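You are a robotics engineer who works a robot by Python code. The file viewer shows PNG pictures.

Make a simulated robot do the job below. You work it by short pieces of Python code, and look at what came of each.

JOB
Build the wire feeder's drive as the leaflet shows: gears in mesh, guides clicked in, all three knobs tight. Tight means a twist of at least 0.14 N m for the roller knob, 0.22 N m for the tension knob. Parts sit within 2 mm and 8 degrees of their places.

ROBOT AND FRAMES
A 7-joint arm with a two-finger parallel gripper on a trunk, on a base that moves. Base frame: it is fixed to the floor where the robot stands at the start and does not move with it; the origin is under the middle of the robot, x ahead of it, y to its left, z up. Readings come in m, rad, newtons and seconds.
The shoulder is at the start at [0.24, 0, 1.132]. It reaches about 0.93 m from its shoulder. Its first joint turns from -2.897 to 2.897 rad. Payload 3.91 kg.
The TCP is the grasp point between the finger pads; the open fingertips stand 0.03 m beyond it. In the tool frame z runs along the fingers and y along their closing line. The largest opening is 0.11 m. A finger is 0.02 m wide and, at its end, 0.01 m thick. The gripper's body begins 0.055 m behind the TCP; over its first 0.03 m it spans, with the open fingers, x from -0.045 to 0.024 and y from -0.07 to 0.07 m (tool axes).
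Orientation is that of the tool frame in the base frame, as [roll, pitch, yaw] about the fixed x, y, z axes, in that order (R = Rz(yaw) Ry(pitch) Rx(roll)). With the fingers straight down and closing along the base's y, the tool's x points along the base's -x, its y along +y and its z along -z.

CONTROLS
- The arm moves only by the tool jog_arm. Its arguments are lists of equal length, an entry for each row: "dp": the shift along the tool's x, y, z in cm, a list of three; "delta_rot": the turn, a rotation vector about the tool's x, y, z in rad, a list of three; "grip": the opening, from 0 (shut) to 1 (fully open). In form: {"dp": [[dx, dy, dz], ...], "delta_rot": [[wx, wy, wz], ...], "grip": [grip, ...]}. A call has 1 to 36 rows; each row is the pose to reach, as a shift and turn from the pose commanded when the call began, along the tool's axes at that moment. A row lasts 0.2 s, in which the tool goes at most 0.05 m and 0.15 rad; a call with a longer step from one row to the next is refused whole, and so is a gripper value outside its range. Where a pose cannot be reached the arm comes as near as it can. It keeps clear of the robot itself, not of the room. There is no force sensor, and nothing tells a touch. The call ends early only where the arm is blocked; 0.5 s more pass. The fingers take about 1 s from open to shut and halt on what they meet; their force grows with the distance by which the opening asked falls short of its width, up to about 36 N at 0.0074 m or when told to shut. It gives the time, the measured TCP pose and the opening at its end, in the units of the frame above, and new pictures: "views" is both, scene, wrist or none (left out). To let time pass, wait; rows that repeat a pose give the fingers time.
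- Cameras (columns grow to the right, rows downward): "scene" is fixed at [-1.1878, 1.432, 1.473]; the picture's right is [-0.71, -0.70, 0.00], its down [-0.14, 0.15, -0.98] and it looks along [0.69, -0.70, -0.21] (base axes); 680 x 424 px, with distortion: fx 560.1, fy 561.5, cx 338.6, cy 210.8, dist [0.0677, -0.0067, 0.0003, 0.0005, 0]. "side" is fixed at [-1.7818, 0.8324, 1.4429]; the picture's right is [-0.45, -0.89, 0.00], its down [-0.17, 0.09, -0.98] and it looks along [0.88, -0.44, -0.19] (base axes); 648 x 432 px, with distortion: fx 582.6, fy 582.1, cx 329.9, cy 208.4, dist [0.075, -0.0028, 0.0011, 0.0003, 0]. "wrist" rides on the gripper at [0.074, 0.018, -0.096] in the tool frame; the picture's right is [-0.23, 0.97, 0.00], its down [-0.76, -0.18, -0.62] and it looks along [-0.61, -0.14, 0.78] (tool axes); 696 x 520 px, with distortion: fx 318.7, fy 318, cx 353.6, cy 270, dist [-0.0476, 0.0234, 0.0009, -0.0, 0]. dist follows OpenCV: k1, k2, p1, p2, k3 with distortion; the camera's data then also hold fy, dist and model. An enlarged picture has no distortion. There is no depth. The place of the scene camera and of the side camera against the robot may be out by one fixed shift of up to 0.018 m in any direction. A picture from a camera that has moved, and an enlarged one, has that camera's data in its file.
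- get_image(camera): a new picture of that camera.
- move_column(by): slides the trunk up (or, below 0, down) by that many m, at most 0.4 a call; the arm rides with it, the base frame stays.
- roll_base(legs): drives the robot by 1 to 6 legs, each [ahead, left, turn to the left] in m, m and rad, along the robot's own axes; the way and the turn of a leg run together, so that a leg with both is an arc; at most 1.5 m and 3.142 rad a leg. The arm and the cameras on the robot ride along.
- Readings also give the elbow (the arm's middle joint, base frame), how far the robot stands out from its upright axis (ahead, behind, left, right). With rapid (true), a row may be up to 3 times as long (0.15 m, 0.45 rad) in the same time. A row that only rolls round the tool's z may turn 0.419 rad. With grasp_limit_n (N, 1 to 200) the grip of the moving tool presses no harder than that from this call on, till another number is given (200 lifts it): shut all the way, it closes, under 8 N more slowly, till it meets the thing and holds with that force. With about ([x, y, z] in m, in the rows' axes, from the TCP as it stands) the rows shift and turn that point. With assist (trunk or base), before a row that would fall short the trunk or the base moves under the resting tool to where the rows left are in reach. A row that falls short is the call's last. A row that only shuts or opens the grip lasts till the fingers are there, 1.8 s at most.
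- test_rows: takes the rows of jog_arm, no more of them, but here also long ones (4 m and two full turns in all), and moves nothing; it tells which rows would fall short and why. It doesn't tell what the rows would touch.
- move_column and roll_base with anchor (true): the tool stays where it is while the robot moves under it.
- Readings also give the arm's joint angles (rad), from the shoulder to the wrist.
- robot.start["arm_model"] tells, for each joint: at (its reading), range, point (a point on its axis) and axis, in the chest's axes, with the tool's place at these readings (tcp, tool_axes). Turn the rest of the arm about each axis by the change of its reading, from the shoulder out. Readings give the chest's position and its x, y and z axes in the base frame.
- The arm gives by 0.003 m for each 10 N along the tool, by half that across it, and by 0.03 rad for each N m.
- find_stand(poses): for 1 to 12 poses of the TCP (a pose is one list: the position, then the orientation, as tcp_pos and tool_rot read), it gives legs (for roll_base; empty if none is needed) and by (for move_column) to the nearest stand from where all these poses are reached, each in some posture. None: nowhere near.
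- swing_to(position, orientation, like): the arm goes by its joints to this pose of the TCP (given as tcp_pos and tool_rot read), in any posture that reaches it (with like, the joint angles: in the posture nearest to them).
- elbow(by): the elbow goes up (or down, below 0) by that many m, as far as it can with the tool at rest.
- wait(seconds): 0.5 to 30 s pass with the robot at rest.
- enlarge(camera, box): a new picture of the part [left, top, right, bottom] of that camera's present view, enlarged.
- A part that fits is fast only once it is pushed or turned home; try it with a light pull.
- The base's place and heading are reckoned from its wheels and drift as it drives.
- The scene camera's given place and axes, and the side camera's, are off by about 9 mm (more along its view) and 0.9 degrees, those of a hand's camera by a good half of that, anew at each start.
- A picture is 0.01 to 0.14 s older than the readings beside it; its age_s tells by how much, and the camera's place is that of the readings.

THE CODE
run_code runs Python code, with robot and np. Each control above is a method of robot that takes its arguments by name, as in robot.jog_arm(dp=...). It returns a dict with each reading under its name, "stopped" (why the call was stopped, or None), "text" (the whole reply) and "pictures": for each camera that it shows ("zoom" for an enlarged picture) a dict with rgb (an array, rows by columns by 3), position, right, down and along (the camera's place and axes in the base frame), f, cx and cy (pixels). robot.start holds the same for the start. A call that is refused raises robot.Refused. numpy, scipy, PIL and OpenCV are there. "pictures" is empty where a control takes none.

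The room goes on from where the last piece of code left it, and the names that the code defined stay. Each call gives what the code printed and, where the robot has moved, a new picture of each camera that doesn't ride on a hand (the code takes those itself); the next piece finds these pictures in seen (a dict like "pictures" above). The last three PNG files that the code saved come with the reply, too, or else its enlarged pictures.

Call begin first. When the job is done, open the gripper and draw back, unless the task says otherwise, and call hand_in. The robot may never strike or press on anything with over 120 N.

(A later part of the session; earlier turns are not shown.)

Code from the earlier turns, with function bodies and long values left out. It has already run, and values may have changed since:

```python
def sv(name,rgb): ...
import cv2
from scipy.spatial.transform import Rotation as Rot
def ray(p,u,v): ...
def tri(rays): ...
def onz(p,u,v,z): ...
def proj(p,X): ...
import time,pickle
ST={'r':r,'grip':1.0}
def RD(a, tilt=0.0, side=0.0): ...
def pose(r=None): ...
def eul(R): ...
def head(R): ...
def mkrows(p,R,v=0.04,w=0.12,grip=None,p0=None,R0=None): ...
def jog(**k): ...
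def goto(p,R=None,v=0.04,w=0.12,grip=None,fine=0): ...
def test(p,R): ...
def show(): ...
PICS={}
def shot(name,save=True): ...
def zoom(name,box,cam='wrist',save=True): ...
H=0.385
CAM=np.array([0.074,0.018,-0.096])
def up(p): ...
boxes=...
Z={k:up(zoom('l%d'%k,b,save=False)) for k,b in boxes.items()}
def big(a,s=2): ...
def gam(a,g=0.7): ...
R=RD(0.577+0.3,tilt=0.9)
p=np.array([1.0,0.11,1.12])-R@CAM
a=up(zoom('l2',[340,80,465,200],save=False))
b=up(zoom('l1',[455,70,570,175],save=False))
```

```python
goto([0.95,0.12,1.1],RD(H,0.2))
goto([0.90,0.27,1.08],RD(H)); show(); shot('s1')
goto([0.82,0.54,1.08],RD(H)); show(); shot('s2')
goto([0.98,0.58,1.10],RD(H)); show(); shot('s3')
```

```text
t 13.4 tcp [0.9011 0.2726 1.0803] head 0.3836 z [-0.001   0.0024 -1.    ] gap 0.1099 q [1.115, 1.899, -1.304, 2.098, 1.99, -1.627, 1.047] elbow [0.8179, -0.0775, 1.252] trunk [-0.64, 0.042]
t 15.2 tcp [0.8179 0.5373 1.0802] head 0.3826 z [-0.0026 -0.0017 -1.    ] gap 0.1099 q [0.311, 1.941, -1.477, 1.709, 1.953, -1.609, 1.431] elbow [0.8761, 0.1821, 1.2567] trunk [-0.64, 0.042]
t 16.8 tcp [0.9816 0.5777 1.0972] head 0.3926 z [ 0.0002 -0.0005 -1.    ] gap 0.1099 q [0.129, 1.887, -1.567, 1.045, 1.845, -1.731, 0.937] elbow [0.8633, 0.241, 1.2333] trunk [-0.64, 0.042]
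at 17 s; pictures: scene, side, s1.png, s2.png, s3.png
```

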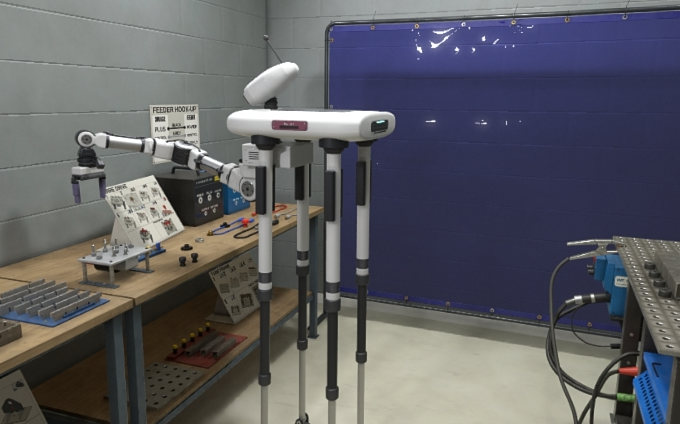

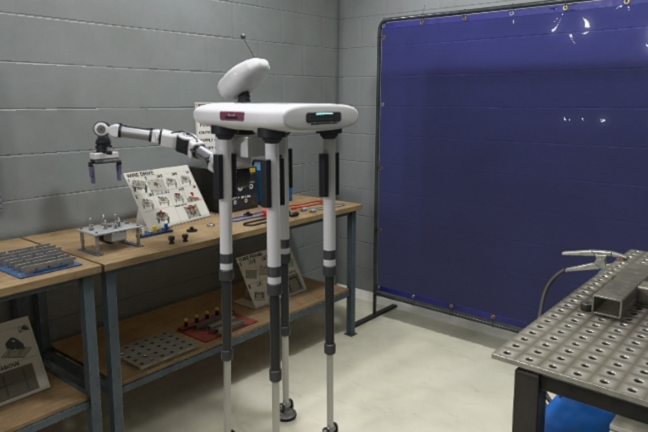

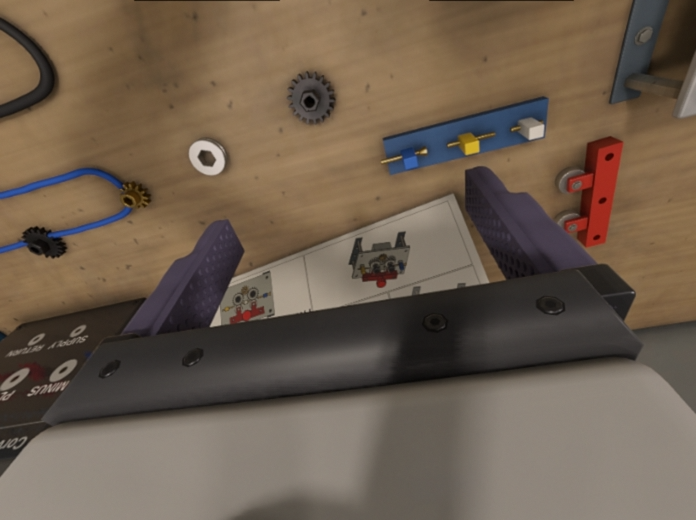

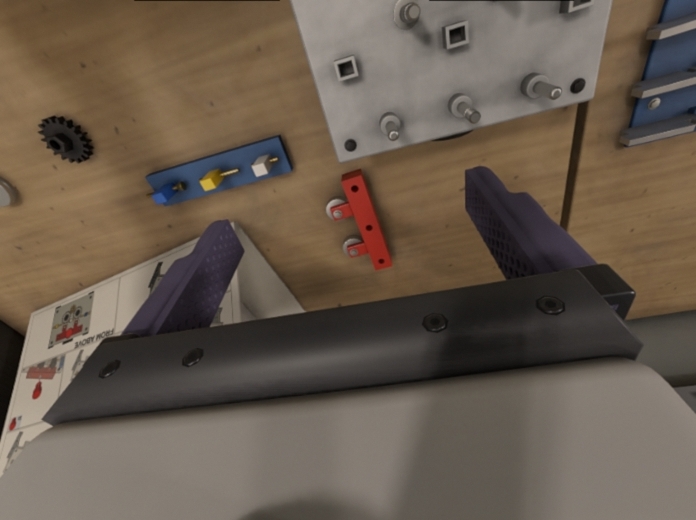

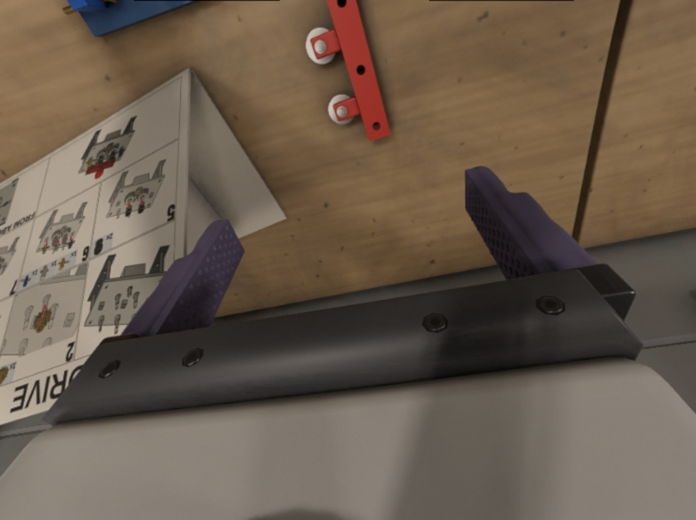

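```python
w0=PICS['w0'];s1=PICS['s1'];s2=PICS['s2'];s3=PICS['s3']
print('gear1',tri([ray(w0,607,167),ray(s1,311,99),ray(s2,65,140)]))
print('pinion',tri([ray(w0,432,231),ray(s1,134,196)]))
print('gear2',tri([ray(w0,329,266),ray(s1,42,243)]))
print('arm mid',tri([ray(s1,603,200),ray(s2,369,227),ray(s3,361,70)]))
print('arm a',tri([ray(s1,609,156),ray(s2,354,188),ray(s3,341,2)]))
print('arm b',tri([ray(s1,598,237),ray(s2,381,261),ray(s3,377,126)]))
print('blue',tri([ray(s1,410,163),ray(s2,160,198)]))
print('yellow',tri([ray(s1,472,147),ray(s2,208,184)]))
print('white',tri([ray(s1,537,131),ray(s2,260,169)]))
print('roller1',onz(s1,207,158,0.805),'roller2',onz(w0,275,170,0.805),'red',onz(w0,283,233,0.83))
e1=onz(w0,100,148,0.797);e2=onz(w0,570,5,0.797);print(e1,e2)
n=np.array([np.cos(0.39),np.sin(0.39),0]); print(e1@n,e2@n, np.array([0.32,0.026,0])@n)
print(robot.find_stand(poses=[list(p)+eul(RD(H)) for p in [(1.17,-0.12,0.82),(1.05,0.56,0.82),(0.8,0.57,0.95),(0.8,0.57,1.08),(0.76,0.33,0.83),(1.02,-0.22,0.82)]]))
```

```text
gear1 (array([0.894 , 0.2257, 0.8165]), [0.003955806888439904, 0.001318899629555518, 0.003158171274396055])
pinion (array([1.0339, 0.0182, 0.8183]), [0.0020165724413084003, 0.0020165724413088062])
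gear2 (array([ 1.1287, -0.1306,  0.8161]), [0.0023580493664345867, 0.002358049366434304])
arm mid (array([0.9419, 0.5768, 0.8334]), [0.001178687374461726, 0.0023052441003788425, 0.0013447712507652497])
arm a (array([0.8937, 0.5505, 0.833 ]), [0.0010984808359440442, 0.002204290156105236, 0.001499039162010334])
arm b (array([0.9899, 0.6022, 0.8348]), [0.0010080420628257355, 0.0023168346860939354, 0.0015234778135824233])
blue (array([0.9298, 0.335 , 0.8505]), [0.0013061748504858825, 0.0013061748504859258])
yellow (array([0.9035, 0.3918, 0.8526]), [0.001010369081066749, 0.0010103690810666262])
white (array([0.8781, 0.4481, 0.8539]), [0.0010606244156851424, 0.0010606244156854642])
roller1 [0.9758 0.1092 0.805 ] roller2 [ 0.9824 -0.2245  0.805 ] red [ 1.069  -0.2066  0.83  ]
[ 0.9907 -0.4669  0.797 ] [0.7477 0.0863 0.797 ]
0.7388184449068159 0.7243484124512684 0.3058557979475424
{'stopped': None, 'text': 'legs: [[0.075, -0.075, 0.0]]\nby: 0.0', 'legs': [[0.075, -0.075, 0.0]], 'by': 0.0, 'pictures': {}}
at 17 s; pictures: scene, side
```

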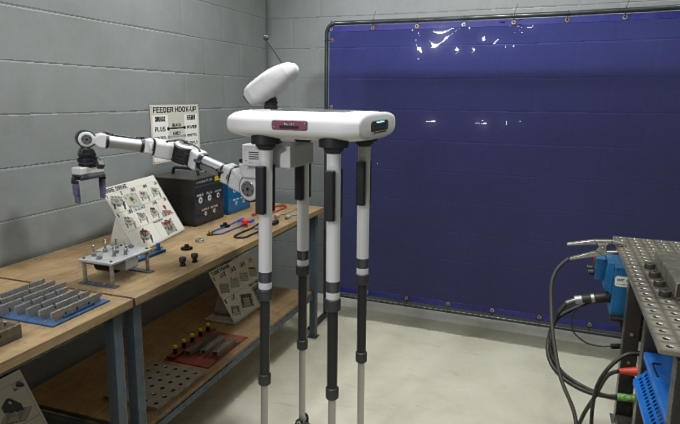

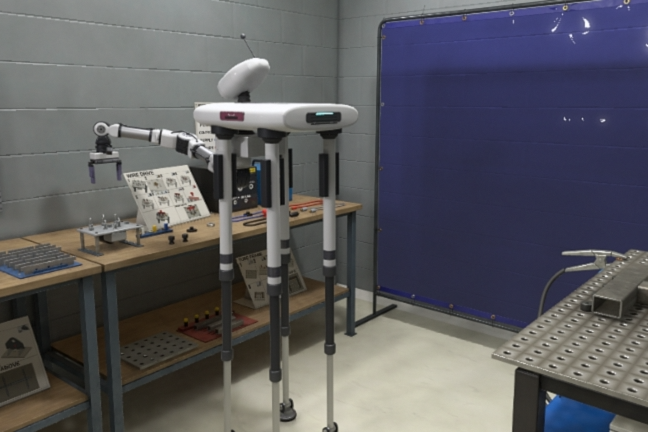

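```python
print(robot.find_stand(poses=[list(p)+eul(RD(H)) for p in [(1.13,-0.13,0.84),(1.13,-0.13,0.95),(0.942,0.577,0.84),(0.75,0.57,0.95),(0.75,0.57,1.08),(0.7,0.35,0.85),(0.98,-0.22,0.84)]])['text'])
goto([0.75,0.55,1.06],RD(H)); show(); shot('c1')
goto([0.72,0.35,1.06],RD(H)); show(); shot('s4')
```

```text
legs: [[0.075, -0.075, 0.0]]
by: 0.0
t 18.5 tcp [0.7484 0.5551 1.06  ] head 0.3836 z [ 0.0023 -0.003  -1.    ] gap 0.1099 q [0.211, 1.895, -1.457, 1.805, 1.911, -1.604, 1.627] elbow [0.8688, 0.2158, 1.2438] trunk [-0.64, 0.042]
t 20.1 tcp [0.7221 0.3495 1.0614] head 0.3836 z [ 0.0033  0.0052 -1.    ] gap 0.1099 q [0.775, 1.84, -1.18, 2.41, 2.035, -1.614, 1.709] elbow [0.8761, 0.0226, 1.2324] trunk [-0.64, 0.042]
at 20 s; pictures: scene, side, c1.png, s4.png
```

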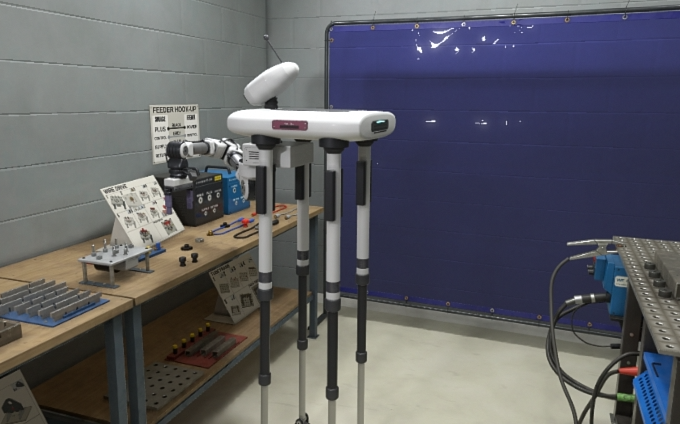

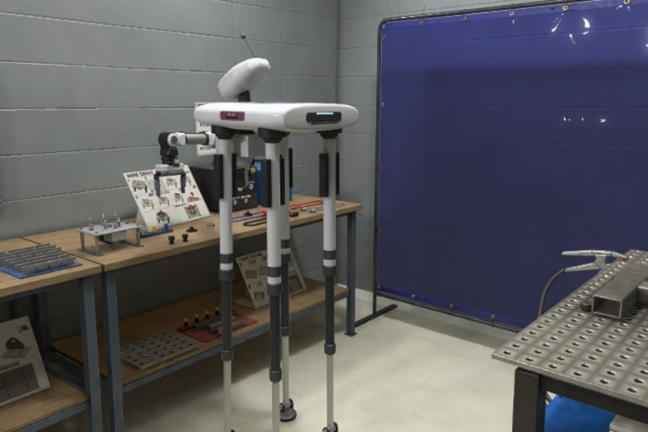

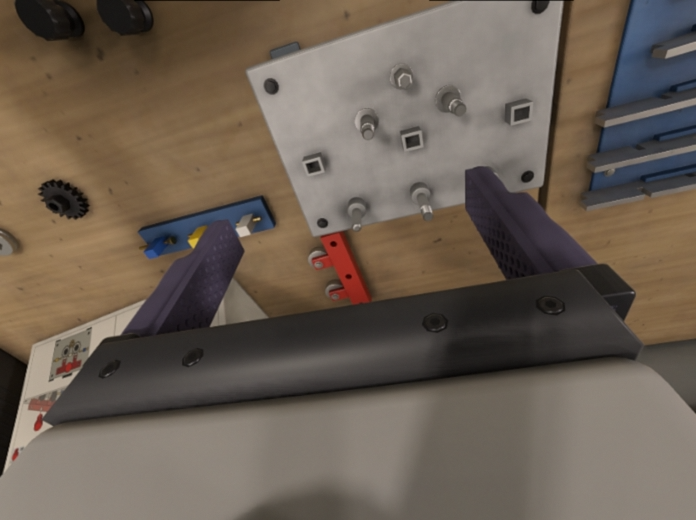

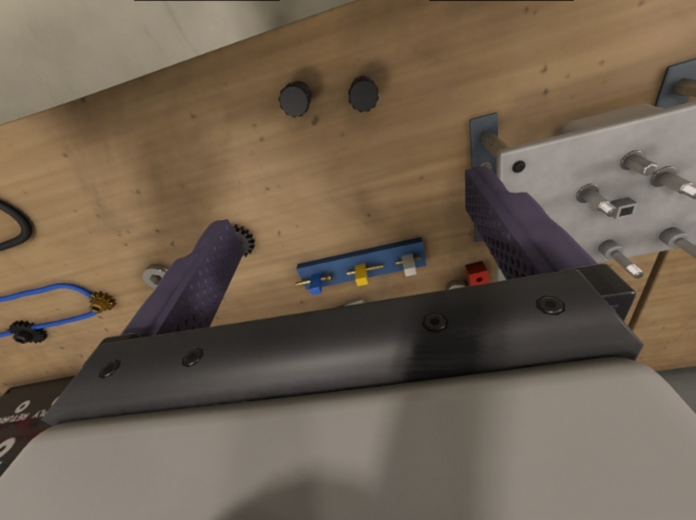

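```python
c1=PICS['c1'];s4=PICS['s4']
print('knobs',onz(s4,294,100,0.845),onz(s4,364,96,0.845))
e1=onz(s4,10,122,0.81);e2=onz(s4,340,5,0.81);print(e1,e2,e1@n,e2@n)
for k,p in {'gear2':(1.13,-0.13,0.84),'gear2hi':(1.13,-0.13,1.0),'arm':(0.942,0.577,0.84),'plate':(0.75,0.57,0.95),'knob':(0.72,0.3,0.85),'roller2':(0.98,-0.22,0.84),'red':(1.06,-0.2,0.85),'pinion':(1.034,0.018,0.84)}.items():
    print(k,test(p,RD(H)), robot.find_stand(poses=[list(p)+eul(RD(H))])['text'].replace('\n',' '))
```

```text
knobs [0.7097 0.2944 0.845 ] [0.6971 0.3551 0.845 ]
[0.7807 0.0029 0.81  ] [0.637  0.3249 0.81  ] 0.7231819265103431 0.7127264467509403
gear2 every row is in reach legs: [[0.075, -0.075, 0.0]] by: 0.0
gear2hi every row is in reach legs: [[0.075, -0.075, 0.0]] by: 0.0
arm every row is in reach legs: [[0.075, 0.0, 0.0]] by: 0.0
plate every row is in reach legs: [] by: 0.0
knob would fall short: row 2, 3 (row 2: joint 4 at its end (1 is at the shoulder); short by 0.037 m and 0.0 rad; the last pose is in reach with the trunk moved by -0.2 m; with assist the robot looks for a place from which the rows are in reach) legs: [[-0.075, 0.0, 0.0]] by: 0.0
roller2 every row is in reach legs: [] by: 0.0
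red every row is in reach legs: [[0.0, -0.075, 0.0]] by: 0.0
pinion every row is in reach legs: [] by: 0.0
at 20 s; pictures: scene, side
```

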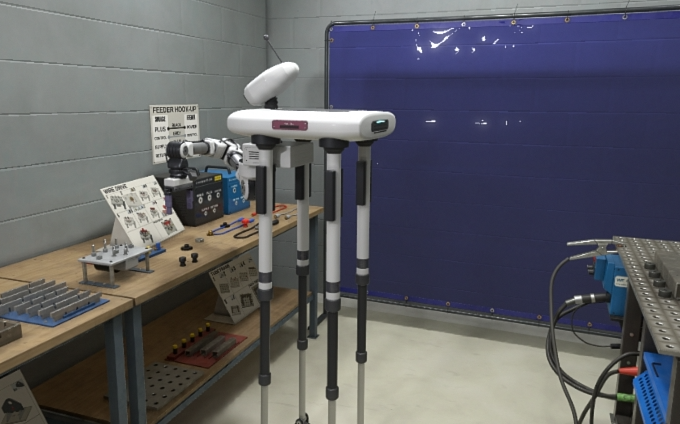

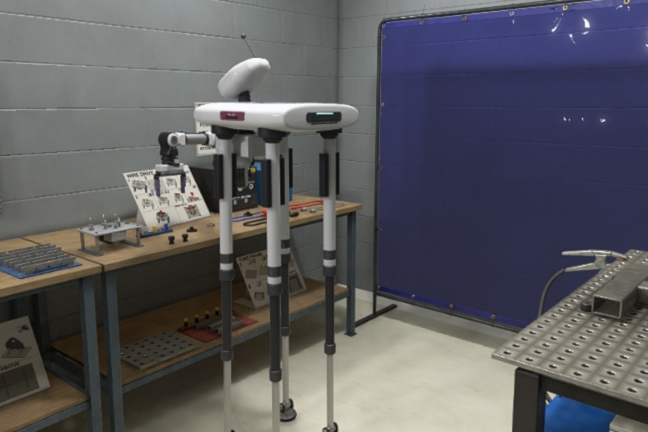

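```python
goto([0.73,0.56,1.02],RD(H)); show(); shot('c2')
t=time.time()
z=zoom('c2z',[250,0,600,260]); print(time.time()-t, z['f'])
z=zoom('c2y',[340,40,500,160]); print(z['f'])
```

```text
t 21.8 tcp [0.7286 0.5593 1.0188] head 0.3856 z [-0.0012 -0.0076 -1.    ] gap 0.1099 q [0.171, 1.838, -1.518, 1.85, 1.847, -1.552, 1.691] elbow [0.8734, 0.2275, 1.2215] trunk [-0.64, 0.042]
2.122860908508301 615.7
1313.5
at 22 s; pictures: scene, side, c2.png, c2z.png, c2y.png
```

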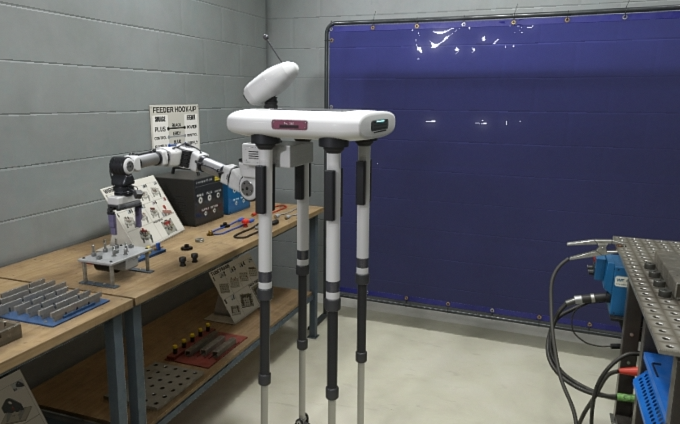

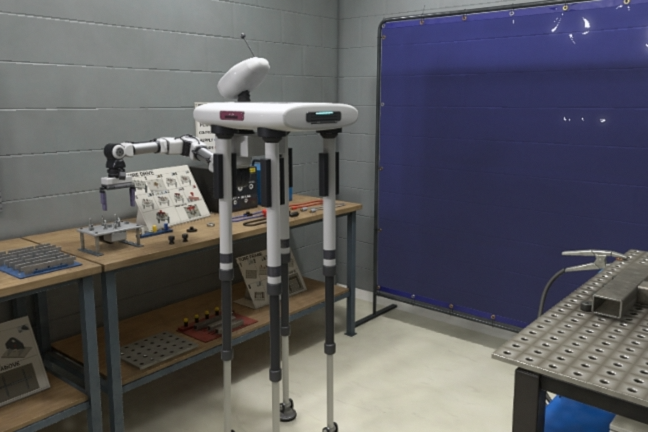

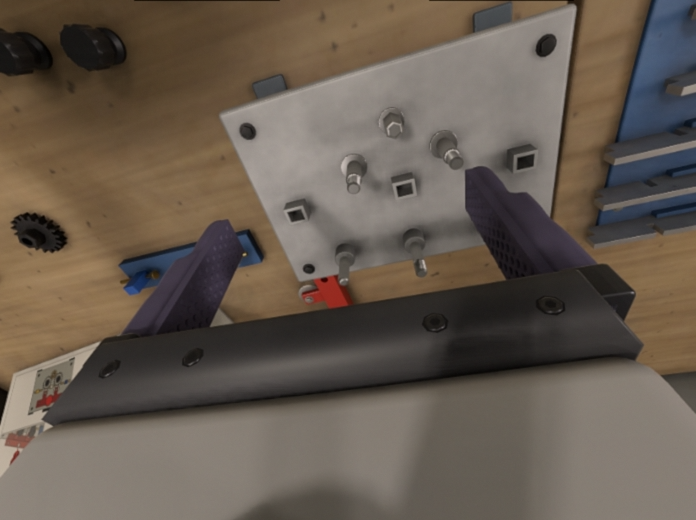

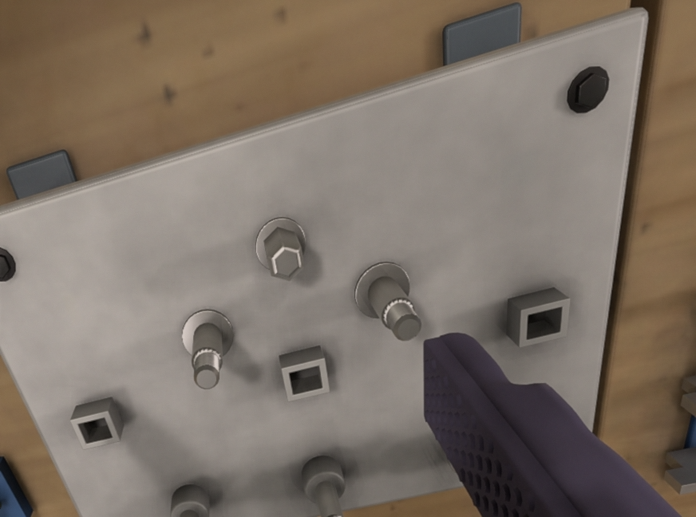

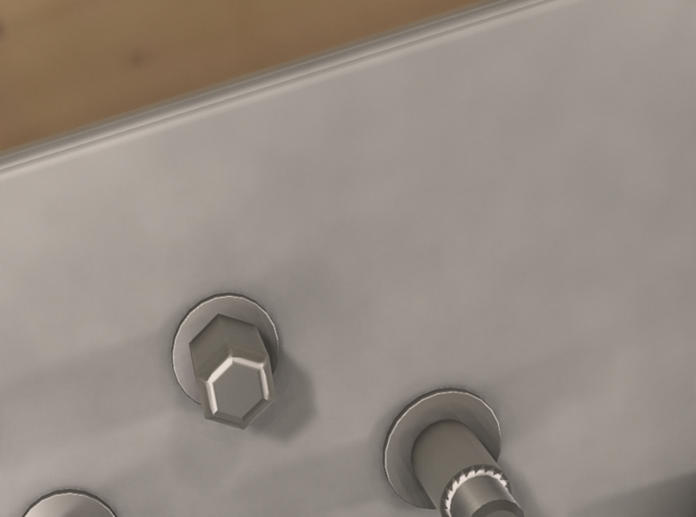

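```python
c2=PICS['c2']
bol=[tri([ray(c1,271,87),ray(c2,248,131),ray(s4,519,166)]),tri([ray(c1,540,3),ray(c2,546,45)]),tri([ray(c1,322,223),ray(c2,308,269),ray(s2,350,146)]),tri([ray(c1,527,177),ray(s2,578,86)])]
for b in bol: print(b)
PC=np.mean([b[0] for b in bol],0); PC[2]=np.mean([bol[0][0][2],bol[2][0][2]]); print(PC)
def viewpose(target,a,tilt=0,side=0,tc=(0.0,0.0,0.135)):
    R=RD(a,tilt,side); return np.array(target)-R@np.array(tc),R
def rec(p):
    r=ST['r']; p['q']=np.array(r['joint angles']); p['chest']=np.array(r['chest position']); p['chestR']=np.array(r['chest axes']).T; return p
def boxfor(pts,m=15,P=None):
    P=P or curcam()
    uv=proj(P,np.array(pts)); lo=uv.min(0)-m;hi=uv.max(0)+m
    return [max(0,lo[0]),max(0,lo[1]),min(696,hi[0]),min(520,hi[1])]
p0=PICS['w0']; 
CT0=p0['R'].T@(p0['position']-p0['tcp']); CR0=p0['R'].T@np.stack([p0['right'],p0['down'],p0['along']],1); print(CT0,CR0)
def curcam():
    p,R=pose(); M=R@CR0
    return dict(position=p+R@CT0,right=M[:,0],down=M[:,1],along=M[:,2],f=318.7,fy=318.0,cx=353.6,cy=270.,dist=p0['dist'])
V=[(0.385,0,0,0.135),(0.385,-0.3,0,0.15),(0.385,0.3,0,0.15),(-0.6,0,0,0.135),(1.2,0,0.25,0.15),(1.95,0,0,0.135),(1.95,-0.3,-0.2,0.15),(2.7,0.25,0,0.15),(3.5,0,0,0.135),(4.3,0,0,0.16)]
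CAL=[]
for i,(a,t,s_,d) in enumerate(V):
    p,R=viewpose(PC,a,t,s_,(0.0,0,d))
    tt=test(p,R)
    if 'every row' not in tt: print(i,tt); continue
    goto(p,R); show()
    rec(shot('k%d'%i,False)); rec(zoom('k%dz'%i,boxfor([b[0] for b in bol],20),save=False)); CAL.append('k%d'%i)
def sheet(names,cols=2,name='a.png',s=1):
    ims=[cv2.resize(PICS[n]['rgb'] if isinstance(n,str) else n,(int(696*s),int(520*s)),interpolation=cv2.INTER_AREA) for n in names]
    while len(ims)%cols: ims.append(np.zeros_like(ims[0]))
    sv(name,np.vstack([np.hstack(ims[i:i+cols]) for i in range(0,len(ims),cols)]))
sheet([c+'z' for c in CAL],3,s=0.66)
```

```text
(array([0.719 , 0.4884, 0.8995]), [0.0012979937503239348, 0.0012005857940999738, 0.0002010000381498874])
(array([0.6459, 0.6532, 0.9026]), [0.0007153678285860347, 0.0007153678285861381])
(array([0.8247, 0.535 , 0.9017]), [0.00204098627575315, 0.0014837960387262346, 0.0006737562116226919])
(array([0.753 , 0.7033, 0.8968]), [0.00046885756248326243, 0.00046885756248344094])
[0.7357 0.595  0.9006]
[ 0.0751  0.0172 -0.0953] [[-0.2274 -0.7611 -0.6076]
 [ 0.9738 -0.1778 -0.1417]
 [-0.0002 -0.6239  0.7816]]
t 22.7 tcp [0.7345 0.5967 1.0344] head 0.3846 z [-0.0041  0.0022 -1.    ] gap 0.1099 q [0.089, 1.857, -1.524, 1.71, 1.862, -1.571, 1.639] elbow [0.8595, 0.2578, 1.2272] trunk [-0.64, 0.042]
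t 23.9 tcp [0.7778 0.6091 1.0433] head 0.3826 z [-0.2731 -0.1028 -0.9565] gap 0.1099 q [0.044, 1.756, -1.487, 1.386, 2.033, -1.733, 1.408] elbow [0.8642, 0.2762, 1.1939] trunk [-0.64, 0.042]
t 25.4 tcp [0.6948 0.5769 1.0446] head 0.3896 z [ 0.2722  0.11   -0.9559] gap 0.1099 q [0.063, 1.916, -1.489, 1.953, 1.639, -1.614, 1.899] elbow [0.8546, 0.2613, 1.2472] trunk [-0.64, 0.042]
t 27.7 tcp [0.7349 0.5961 1.0362] head -0.6016 z [-0.0012 -0.0035 -1.    ] gap 0.1099 q [0.082, 1.836, -1.504, 1.7, 1.847, -1.604, 2.627] elbow [0.8623, 0.2595, 1.2173] trunk [-0.64, 0.042]
t 31.3 tcp [0.7013 0.6094 1.0447] head 1.2056 z [ 0.2343 -0.0896 -0.968 ] gap 0.1099 q [-0.099, 1.829, -1.497, 1.677, 1.689, -1.824, 0.956] elbow [0.8332, 0.3155, 1.2201] trunk [-0.64, 0.042]
t 33.2 tcp [0.7366 0.5944 1.0372] head 1.9456 z [-0.0011 -0.0015 -1.    ] gap 0.1099 q [0.07, 1.689, -1.381, 1.709, 1.719, -1.742, 0.108] elbow [0.8684, 0.2654, 1.1771] trunk [-0.64, 0.042]
t 34.5 tcp [0.7463 0.6468 1.0412] head 1.9526 z [-0.0778 -0.3383 -0.9378] gap 0.1099 q [-0.253, 1.836, -1.67, 1.134, 2.005, -1.916, -0.124] elbow [0.8002, 0.3601, 1.2144] trunk [-0.64, 0.042]
t 36.6 tcp [0.7699 0.5798 1.0458] head 2.6986 z [-0.2215  0.108  -0.9692] gap 0.1099 q [0.232, 1.679, -1.37, 1.698, 1.885, -1.578, -0.799] elbow [0.8891, 0.2115, 1.1734] trunk [-0.64, 0.042]
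t 38.6 tcp [0.7353 0.5937 1.034 ] head -2.7806 z [ 0.0007 -0.0046 -1.    ] gap 0.1099 q [0.077, 1.742, -1.428, 1.712, 1.765, -1.691, -1.452] elbow [0.8701, 0.2653, 1.1937] trunk [-0.64, 0.042]
t 40.4 tcp [0.735  0.5948 1.0612] head -1.9826 z [ 0.0017  0.0025 -1.    ] gap 0.1099 q [0.065, 1.721, -1.351, 1.693, 1.745, -1.766, -2.246] elbow [0.8674, 0.2648, 1.1899] trunk [-0.64, 0.042]
at 40 s; pictures: scene, side, a.png
```

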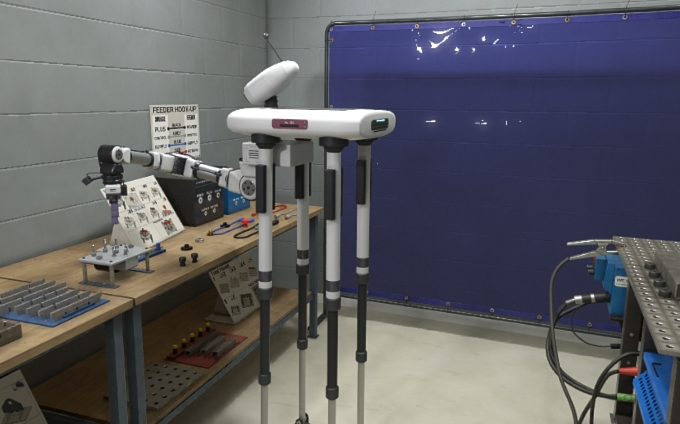

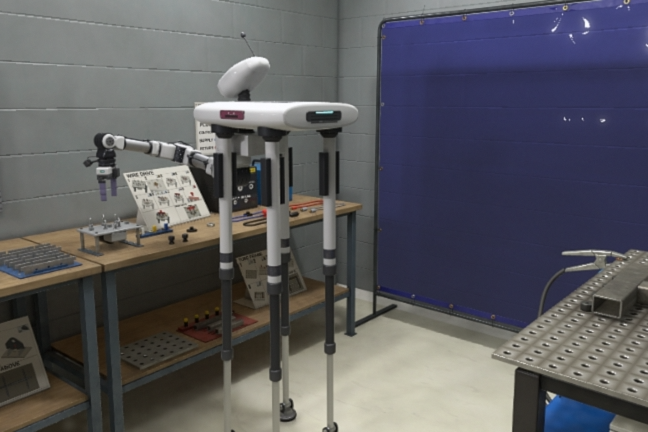

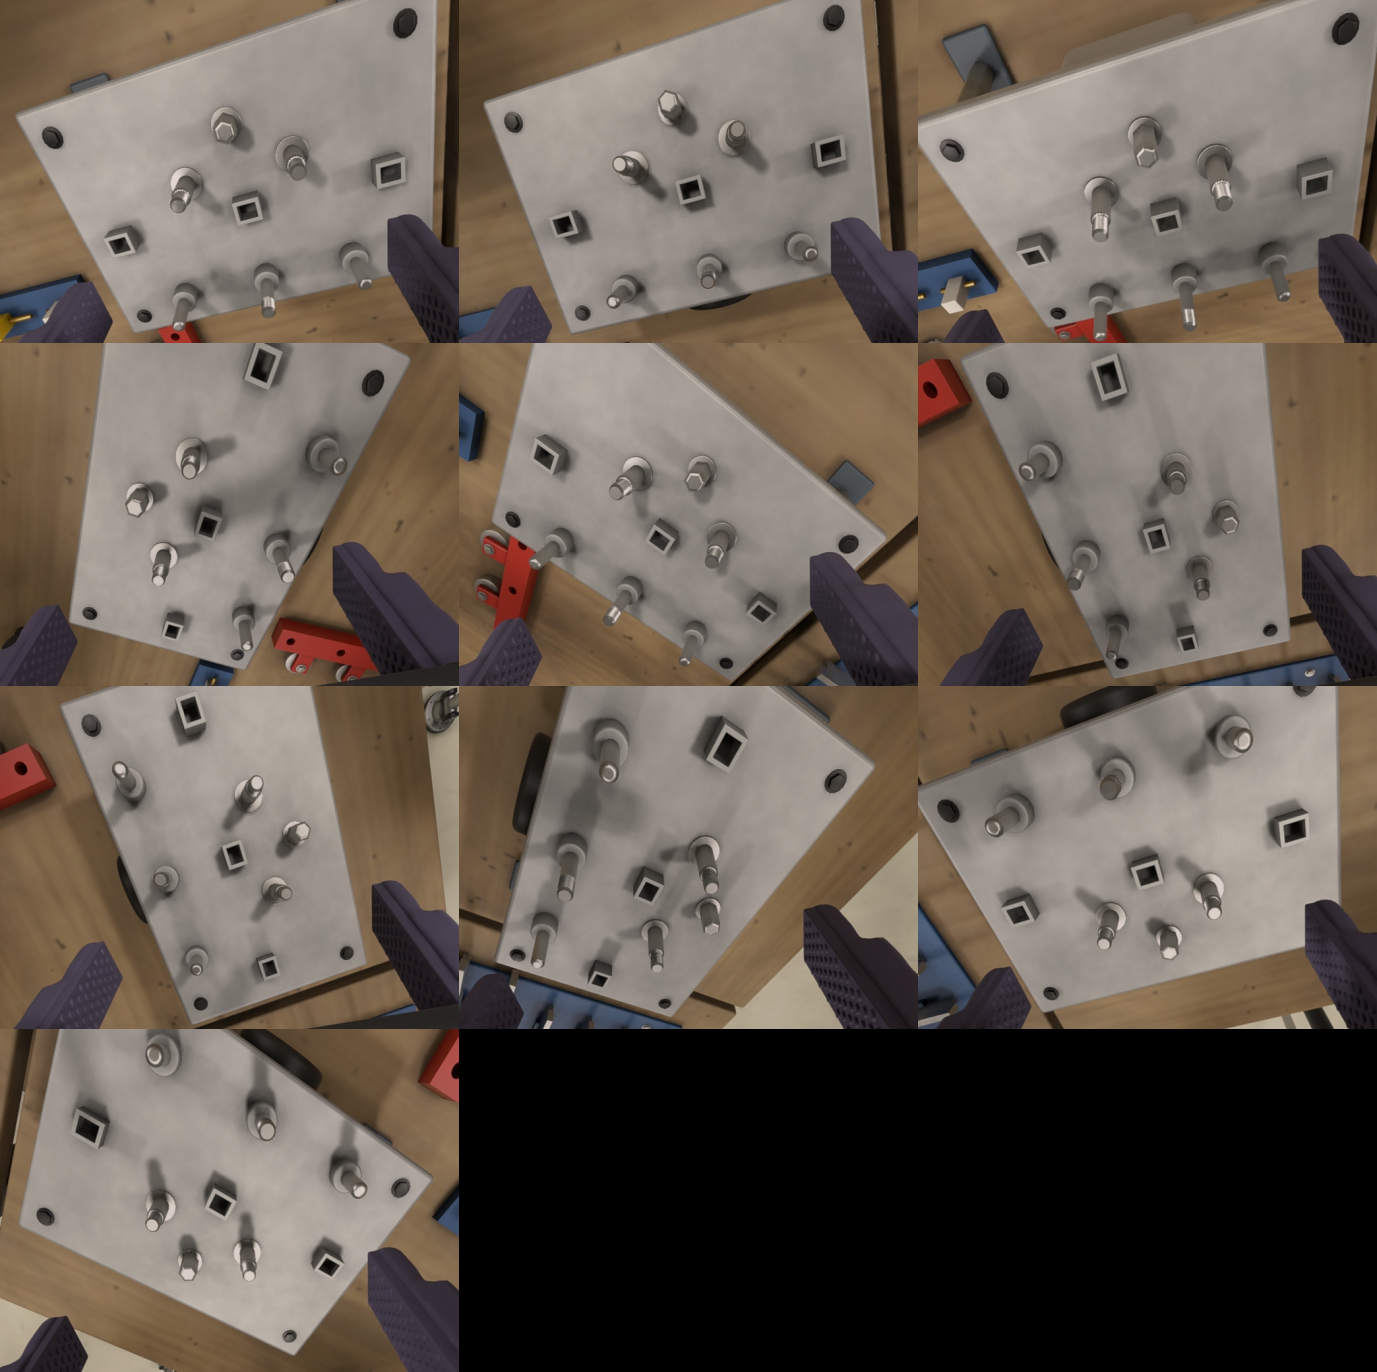

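```python
def camR(p): return np.stack([p['right'],p['down'],p['along']],1)
for k,p in PICS.items():
    if k.startswith('l') : continue
    ct=p['R'].T@(p['position']-p['tcp']); cr=p['R'].T@camR(p)
    print(k,ct,Rot.from_matrix(cr@CR0.T).as_rotvec(),p['age_s'])
```

```text
w0 [ 0.0751  0.0172 -0.0953] [-0.  0. -0.] 0.135
w1 [ 0.0767  0.0168 -0.096 ] [-0.0008  0.0011  0.0008] 0.122
w2 [ 0.077   0.0168 -0.0974] [-0.001  -0.0016 -0.0003] 0.138
w3 [ 0.0747  0.0173 -0.0942] [-0.0029  0.0015 -0.0017] 0.12
s1 [ 0.0756  0.0174 -0.0954] [0.003  0.0021 0.0004] 0.114
s2 [ 0.0746  0.0168 -0.0945] [-0.0004  0.0006 -0.0012] 0.129
s3 [ 0.0742  0.017  -0.0948] [ 0.0015 -0.0005  0.001 ] 0.111
c1 [ 0.0753  0.0166 -0.0951] [-0.0003 -0.0006 -0.0012] 0.126
s4 [ 0.075   0.0165 -0.0954] [-0.0007  0.0015 -0.0018] 0.124
c2 [ 0.0741  0.017  -0.0958] [-0.0001  0.0011  0.0016] 0.122
c2z [ 0.0741  0.017  -0.0958] [-0.0001  0.0011  0.0016] 0.122
c2y [ 0.0741  0.017  -0.0958] [-0.0001  0.0011  0.0016] 0.122
k0 [ 0.075   0.0161 -0.0948] [-0.0009 -0.0006  0.0005] 0.121
k0z [ 0.075   0.0161 -0.0948] [-0.0009 -0.0006  0.0005] 0.121
k1 [ 0.075   0.0171 -0.0955] [ 0.0012 -0.0002 -0.003 ] 0.137
k1z [ 0.075   0.0171 -0.0955] [ 0.0012 -0.0002 -0.003 ] 0.137
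k2 [ 0.0732  0.0173 -0.0944] [ 0.003   0.0005 -0.0006] 0.118
k2z [ 0.0732  0.0173 -0.0944] [ 0.003   0.0005 -0.0006] 0.118
k3 [ 0.0748  0.0185 -0.0949] [0.0026 0.0018 0.0007] 0.116
k3z [ 0.0748  0.0185 -0.0949] [0.0026 0.0018 0.0007] 0.116
k4 [ 0.0743  0.0171 -0.0965] [ 0.0009  0.0013 -0.0009] 0.112
k4z [ 0.0743  0.0171 -0.0965] [ 0.0009  0.0013 -0.0009] 0.112
k5 [ 0.0737  0.0177 -0.0957] [-0.0007 -0.0005 -0.0019] 0.11
k5z [ 0.0737  0.0177 -0.0957] [-0.0007 -0.0005 -0.0019] 0.11
k6 [ 0.0742  0.0176 -0.0959] [-0.0005  0.0015 -0.0014] 0.109
k6z [ 0.0742  0.0176 -0.0959] [-0.0005  0.0015 -0.0014] 0.109
k7 [ 0.0753  0.0188 -0.0948] [0.001  0.0004 0.0014] 0.106
k7z [ 0.0753  0.0188 -0.0948] [0.001  0.0004 0.0014] 0.106
k8 [ 0.0733  0.016  -0.0953] [0.0002 0.0005 0.0011] 0.138
k8z [ 0.0733  0.016  -0.0953] [0.0002 0.0005 0.0011] 0.138
k9 [ 0.0731  0.0175 -0.0947] [-0.0003  0.002   0.0004] 0.119
k9z [ 0.0731  0.0175 -0.0947] [-0.0003  0.002   0.0004] 0.119
at 40 s; pictures: none, as the robot has not moved
```

```python
from scipy.optimize import least_squares
from scipy import ndimage as ndi
B0=np.array([b[0] for b in bol]); B0[:,2]=0.9005
def blob(p,X,rad=0.0055):
    uv=proj(p,X)[0]; zc=(X-p['position'])@p['along']; r=rad*p['f']/zc
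    g=p['rgb'].astype(float).mean(2); h,w=g.shape
    m=int(r*2.6)
    if not(r*1.2<uv[0]<w-r*1.2 and r*1.2<uv[1]<h-r*1.2): return None
    x0,x1,y0,y1=max(0,int(uv[0]-m)),min(w,int(uv[0]+m)),max(0,int(uv[1]-m)),min(h,int(uv[1]+m))
    sub=g[y0:y1,x0:x1]; bg=np.percentile(sub,70)
    mask=ndi.binary_fill_holes(sub<bg*0.62); lab,nl=ndi.label(mask)
    best=None
    for l in range(1,nl+1):
        ys,xs=np.nonzero(lab==l)
        if xs.min()==0 or ys.min()==0 or xs.max()==sub.shape[1]-1 or ys.max()==sub.shape[0]-1: continue
        a=len(xs)/(np.pi*r*r)
        if 0.5<a<1.7: best=(xs.mean()+x0,ys.mean()+y0,a)
    return best
OB=[]
for c in CAL:
    for j in range(4):
        b=blob(PICS[c+'z'],B0[j])
        if b: OB.append((c+'z',j,b[0],b[1]))
    print(c,[o[1] for o in OB if o[0]==c+'z'])
def withpose(p,pos,M):
    q=dict(p); q['position']=pos; q['right'],q['down'],q['along']=M.T; return q
def corr(p,x,src='cam'):
    if src=='cam': pos,M=p['position'],camR(p)
    else: pos,M=p['tcp']+p['R']@CAM,p['R']@CR0
    return withpose(p,pos+M@x[:3],M@Rot.from_rotvec(x[3:6]).as_matrix())
for src in ['cam','tcp']:
    def res(x):
        B=x[6:].reshape(4,3); return np.concatenate([proj(corr(PICS[c],x,src),B[j])[0]-[u,v] for c,j,u,v in OB])
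    so=least_squares(res,np.r_[np.zeros(6),B0.ravel()],x_scale=0.001); print(src,so.x[:6],so.x[6:].reshape(4,3),np.sqrt(np.mean(so.fun**2)))
```

```text
k0 [0, 1, 2]
k1 [0, 1, 2]
k2 [0, 1, 2]
k3 [0, 2, 3]
k4 [1, 2, 3]
k5 [1, 2]
k6 [1, 2, 3]
k7 [0, 1, 3]
k8 []
k9 [0, 1]
cam [ 0.0065  0.0139 -0.0276 -0.0113 -0.0027 -0.0126] [[0.7207 0.4834 0.9089]
 [0.6397 0.6619 0.9107]
 [0.8356 0.5361 0.9108]
 [0.7548 0.7165 0.9087]] 1.5011391612155427
tcp [ 0.0038  0.0096 -0.0144 -0.0056 -0.0035  0.0046] [[0.7192 0.4893 0.908 ]
 [0.6446 0.6613 0.9083]
 [0.8313 0.5369 0.9073]
 [0.7557 0.7101 0.9087]] 1.7232529134383126
at 40 s; pictures: none, as the robot has not moved
```

```python
V2=[(3.5,0,0,0.24),(1.95,0,0,0.26),(1.95,0,0,0.10),(0.385,0,0,0.26),(0.385,0,0,0.20),(0.385,0,0,0.10)]
for i,(a,t,s_,d) in enumerate(V2):
    i+=10
    p,R=viewpose(PC+[0,0,0.005],a,t,s_,(0.0,0,d))
    tt=test(p,R)
    if 'every row' not in tt: print(i,tt); continue
    goto(p,R); show()
    rec(shot('k%d'%i,False)); rec(zoom('k%dz'%i,boxfor([b[0] for b in bol],20),save=False)); CAL.append('k%d'%i)
sheet([c+'z' for c in CAL[10:]],3,s=0.66)
def S(off,pts): return [((u-off[0])/0.66,(v-off[1])/0.66) for u,v in pts]
man={'k0z':S((0,0),[(120,243),(248,209),(390,172),(225,126),(177,204),(296,169),(178,327),(269,313),(366,283)]),
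'k1z':S((459,0),[(564,224),(690,190),(830,151),(670,101),(619,164),(737,129),(613,302),(709,280),(811,253)]),
'k2z':S((918,0),[(1034,252),(1167,221),(1317,184),(1147,156),(1100,231),(1222,199),(1100,335),(1190,324),(1286,296)]),
'k8z':S((918,686),[(1294,829),(1147,874),(1019,912),(1170,949),(1214,911),(1104,941),(1243,740),(1110,787),(994,828)])}
FN=['sockR','sockM','sockL','hex','axR','axL','postR','postM','postL']
OB2=list(OB)+[(c,4+j,u,v) for c,l in man.items() for j,(u,v) in enumerate(l)]
for c in CAL[10:]:
    for j in range(4):
        b=blob(PICS[c+'z'],so.x[6:].reshape(4,3)[j]*0.3+B0[j]*0.7)
        if b: OB2.append((c+'z',j,b[0],b[1]))
X0=np.vstack([B0]+[tri([ray(PICS[c],*man[c][j]) for c in man])[0] for j in range(9)])
for src in ['cam','tcp']:
    def res(x):
        B=x[6:].reshape(-1,3); return np.r_[np.concatenate([proj(corr(PICS[c],x,src),B[j])[0]-[u,v] for c,j,u,v in OB2])/2,x[:3]/0.005,x[3:6]/0.008]
    so=least_squares(res,np.r_[np.zeros(6),X0.ravel()],x_scale=0.001); X=so.x[6:].reshape(-1,3); print(src,so.x[:6],2*np.sqrt(np.mean(so.fun**2)))
    O=X[:4].mean(0); ex=(X[0]+X[2]-X[1]-X[3]);ex[2]=0;ex/=np.linalg.norm(ex);ey=np.cross([0,0,1],ex); print(O,np.arctan2(ey[1],ey[0]))
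    for nme,x in zip(['b0','b1','b2','b3']+FN,X): print(nme,1000*np.array([(x-O)@ex,(x-O)@ey,(x-O)[2]]))
```

```text
t 42.2 tcp [0.7364 0.595  1.145 ] head -2.7876 z [-0.0009  0.0024 -1.    ] gap 0.1099 q [0.058, 1.927, -1.335, 1.567, 1.936, -1.789, -1.51] elbow [0.8476, 0.2646, 1.2588] trunk [-0.64, 0.042]
t 45.1 tcp [0.7365 0.5945 1.1664] head 1.9466 z [-0.0018  0.0003 -1.    ] gap 0.1099 q [0.059, 2.012, -1.375, 1.527, 2.012, -1.766, 0.003] elbow [0.8356, 0.2589, 1.2871] trunk [-0.64, 0.042]
t 46.6 tcp [0.736  0.5963 1.0057] head 1.9566 z [ 0.0002  0.0011 -1.    ] gap 0.1099 q [0.086, 1.82, -1.566, 1.731, 1.819, -1.538, 0.077] elbow [0.8639, 0.259, 1.2157] trunk [-0.64, 0.042]
t 49.9 tcp [0.7343 0.5957 1.1655] head 0.3816 z [-0.0018 -0.0035 -1.    ] gap 0.1099 q [0.054, 2.012, -1.375, 1.525, 2.016, -1.77, 1.571] elbow [0.8327, 0.2602, 1.2841] trunk [-0.64, 0.042]
t 50.8 tcp [0.7375 0.594  1.1066] head 0.3856 z [ 0.0034 -0.0003 -1.    ] gap 0.1099 q [0.082, 1.946, -1.436, 1.627, 1.951, -1.677, 1.597] elbow [0.8495, 0.2554, 1.2602] trunk [-0.64, 0.042]
t 52.0 tcp [0.7351 0.5965 1.0051] head 0.3856 z [ 0.0025 -0.0007 -1.    ] gap 0.1099 q [0.082, 1.81, -1.56, 1.728, 1.806, -1.545, 1.651] elbow [0.8606, 0.2587, 1.2122] trunk [-0.64, 0.042]
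cam [ 0.006   0.0068 -0.0037 -0.0031 -0.002  -0.0116] 1.8603118923783366
[0.7375 0.5993 0.909 ] 0.4222990955397002
b0 [ 90.2357 -57.4131  -0.7389]
b1 [-88.9309 -58.0864   1.0391]
b2 [89.3112 57.4131  0.7732]
b3 [-90.616   58.0864  -1.0734]
sockR [77.6103  1.7753  8.9629]
sockM [-0.1443  1.8149 10.3615]
sockL [-77.2601   1.8918  10.5191]
hex [ -0.4953 -40.896   19.5289]
axR [ 29.9372 -18.3284  33.9839]
axL [-29.6066 -18.7058  33.4011]
postR [54.435  47.7882 39.2871]
postM [-0.1624 47.9322 44.546 ]
postL [-55.0348  47.2103  38.7787]
tcp [ 0.0043  0.0062 -0.001   0.0007 -0.0029 -0.004 ] 1.849017940251012
[0.7378 0.5995 0.9084] 0.4168054234875229
b0 [ 89.0308 -57.6037   0.1962]
b1 [-89.1995 -57.5414  -0.2735]
b2 [89.4822 57.6037 -0.2306]
b3 [-89.3135  57.5414   0.3079]
sockR [78.1392  1.7853  7.0335]
sockM [0.1657 1.9672 8.7753]
sockL [-77.1565   2.2141   9.0395]
hex [ -0.2457 -40.7412  17.864 ]
axR [ 30.3115 -18.221   32.4948]
axL [-29.3276 -18.4259  32.0026]
postR [55.0002 47.8314 37.6774]
postM [ 0.3363 47.9978 43.374 ]
postL [-54.4921  47.3492  37.7839]
at 52 s; pictures: scene, side, a.png
```

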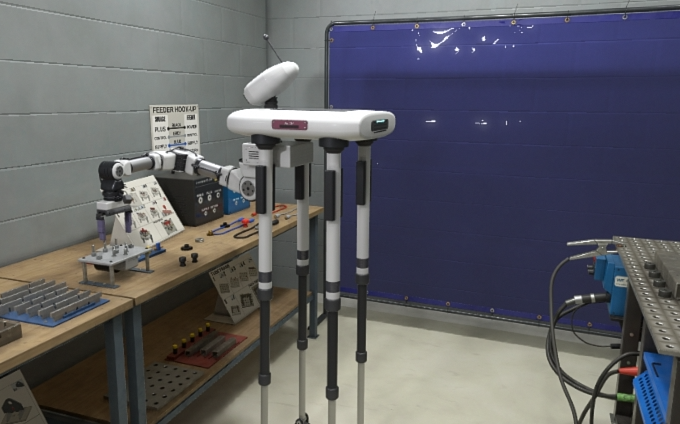

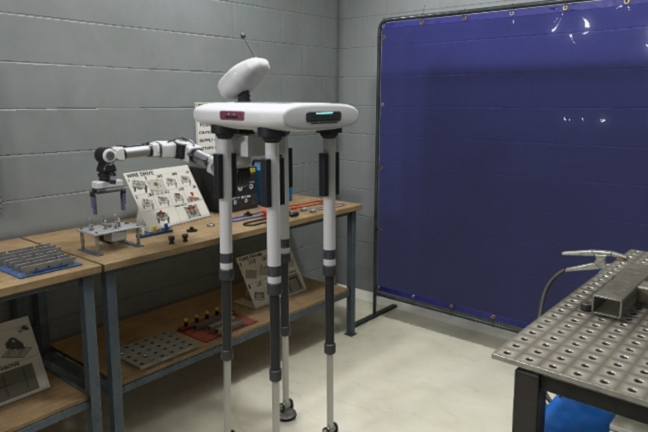

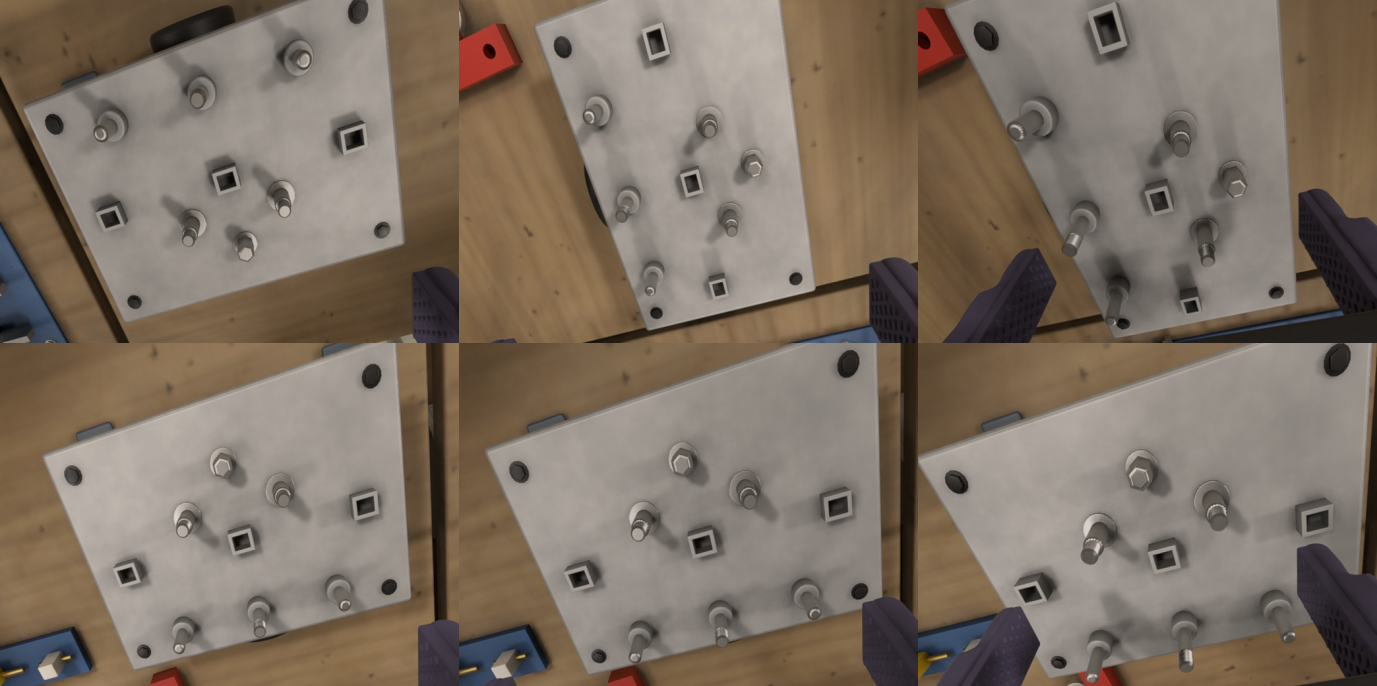

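```python
HE=so.x[:6].copy()
a=rec(zoom('d1',[340,95,500,215],save=False));b=rec(zoom('d2',[270,150,430,270],save=False));c=rec(zoom('d3',[300,200,460,320],save=False));d=rec(zoom('d4',[200,100,360,220],save=False))
sheet(['d1','d2','d3','d4'])
```

```text
at 52 s; pictures: a.png
```

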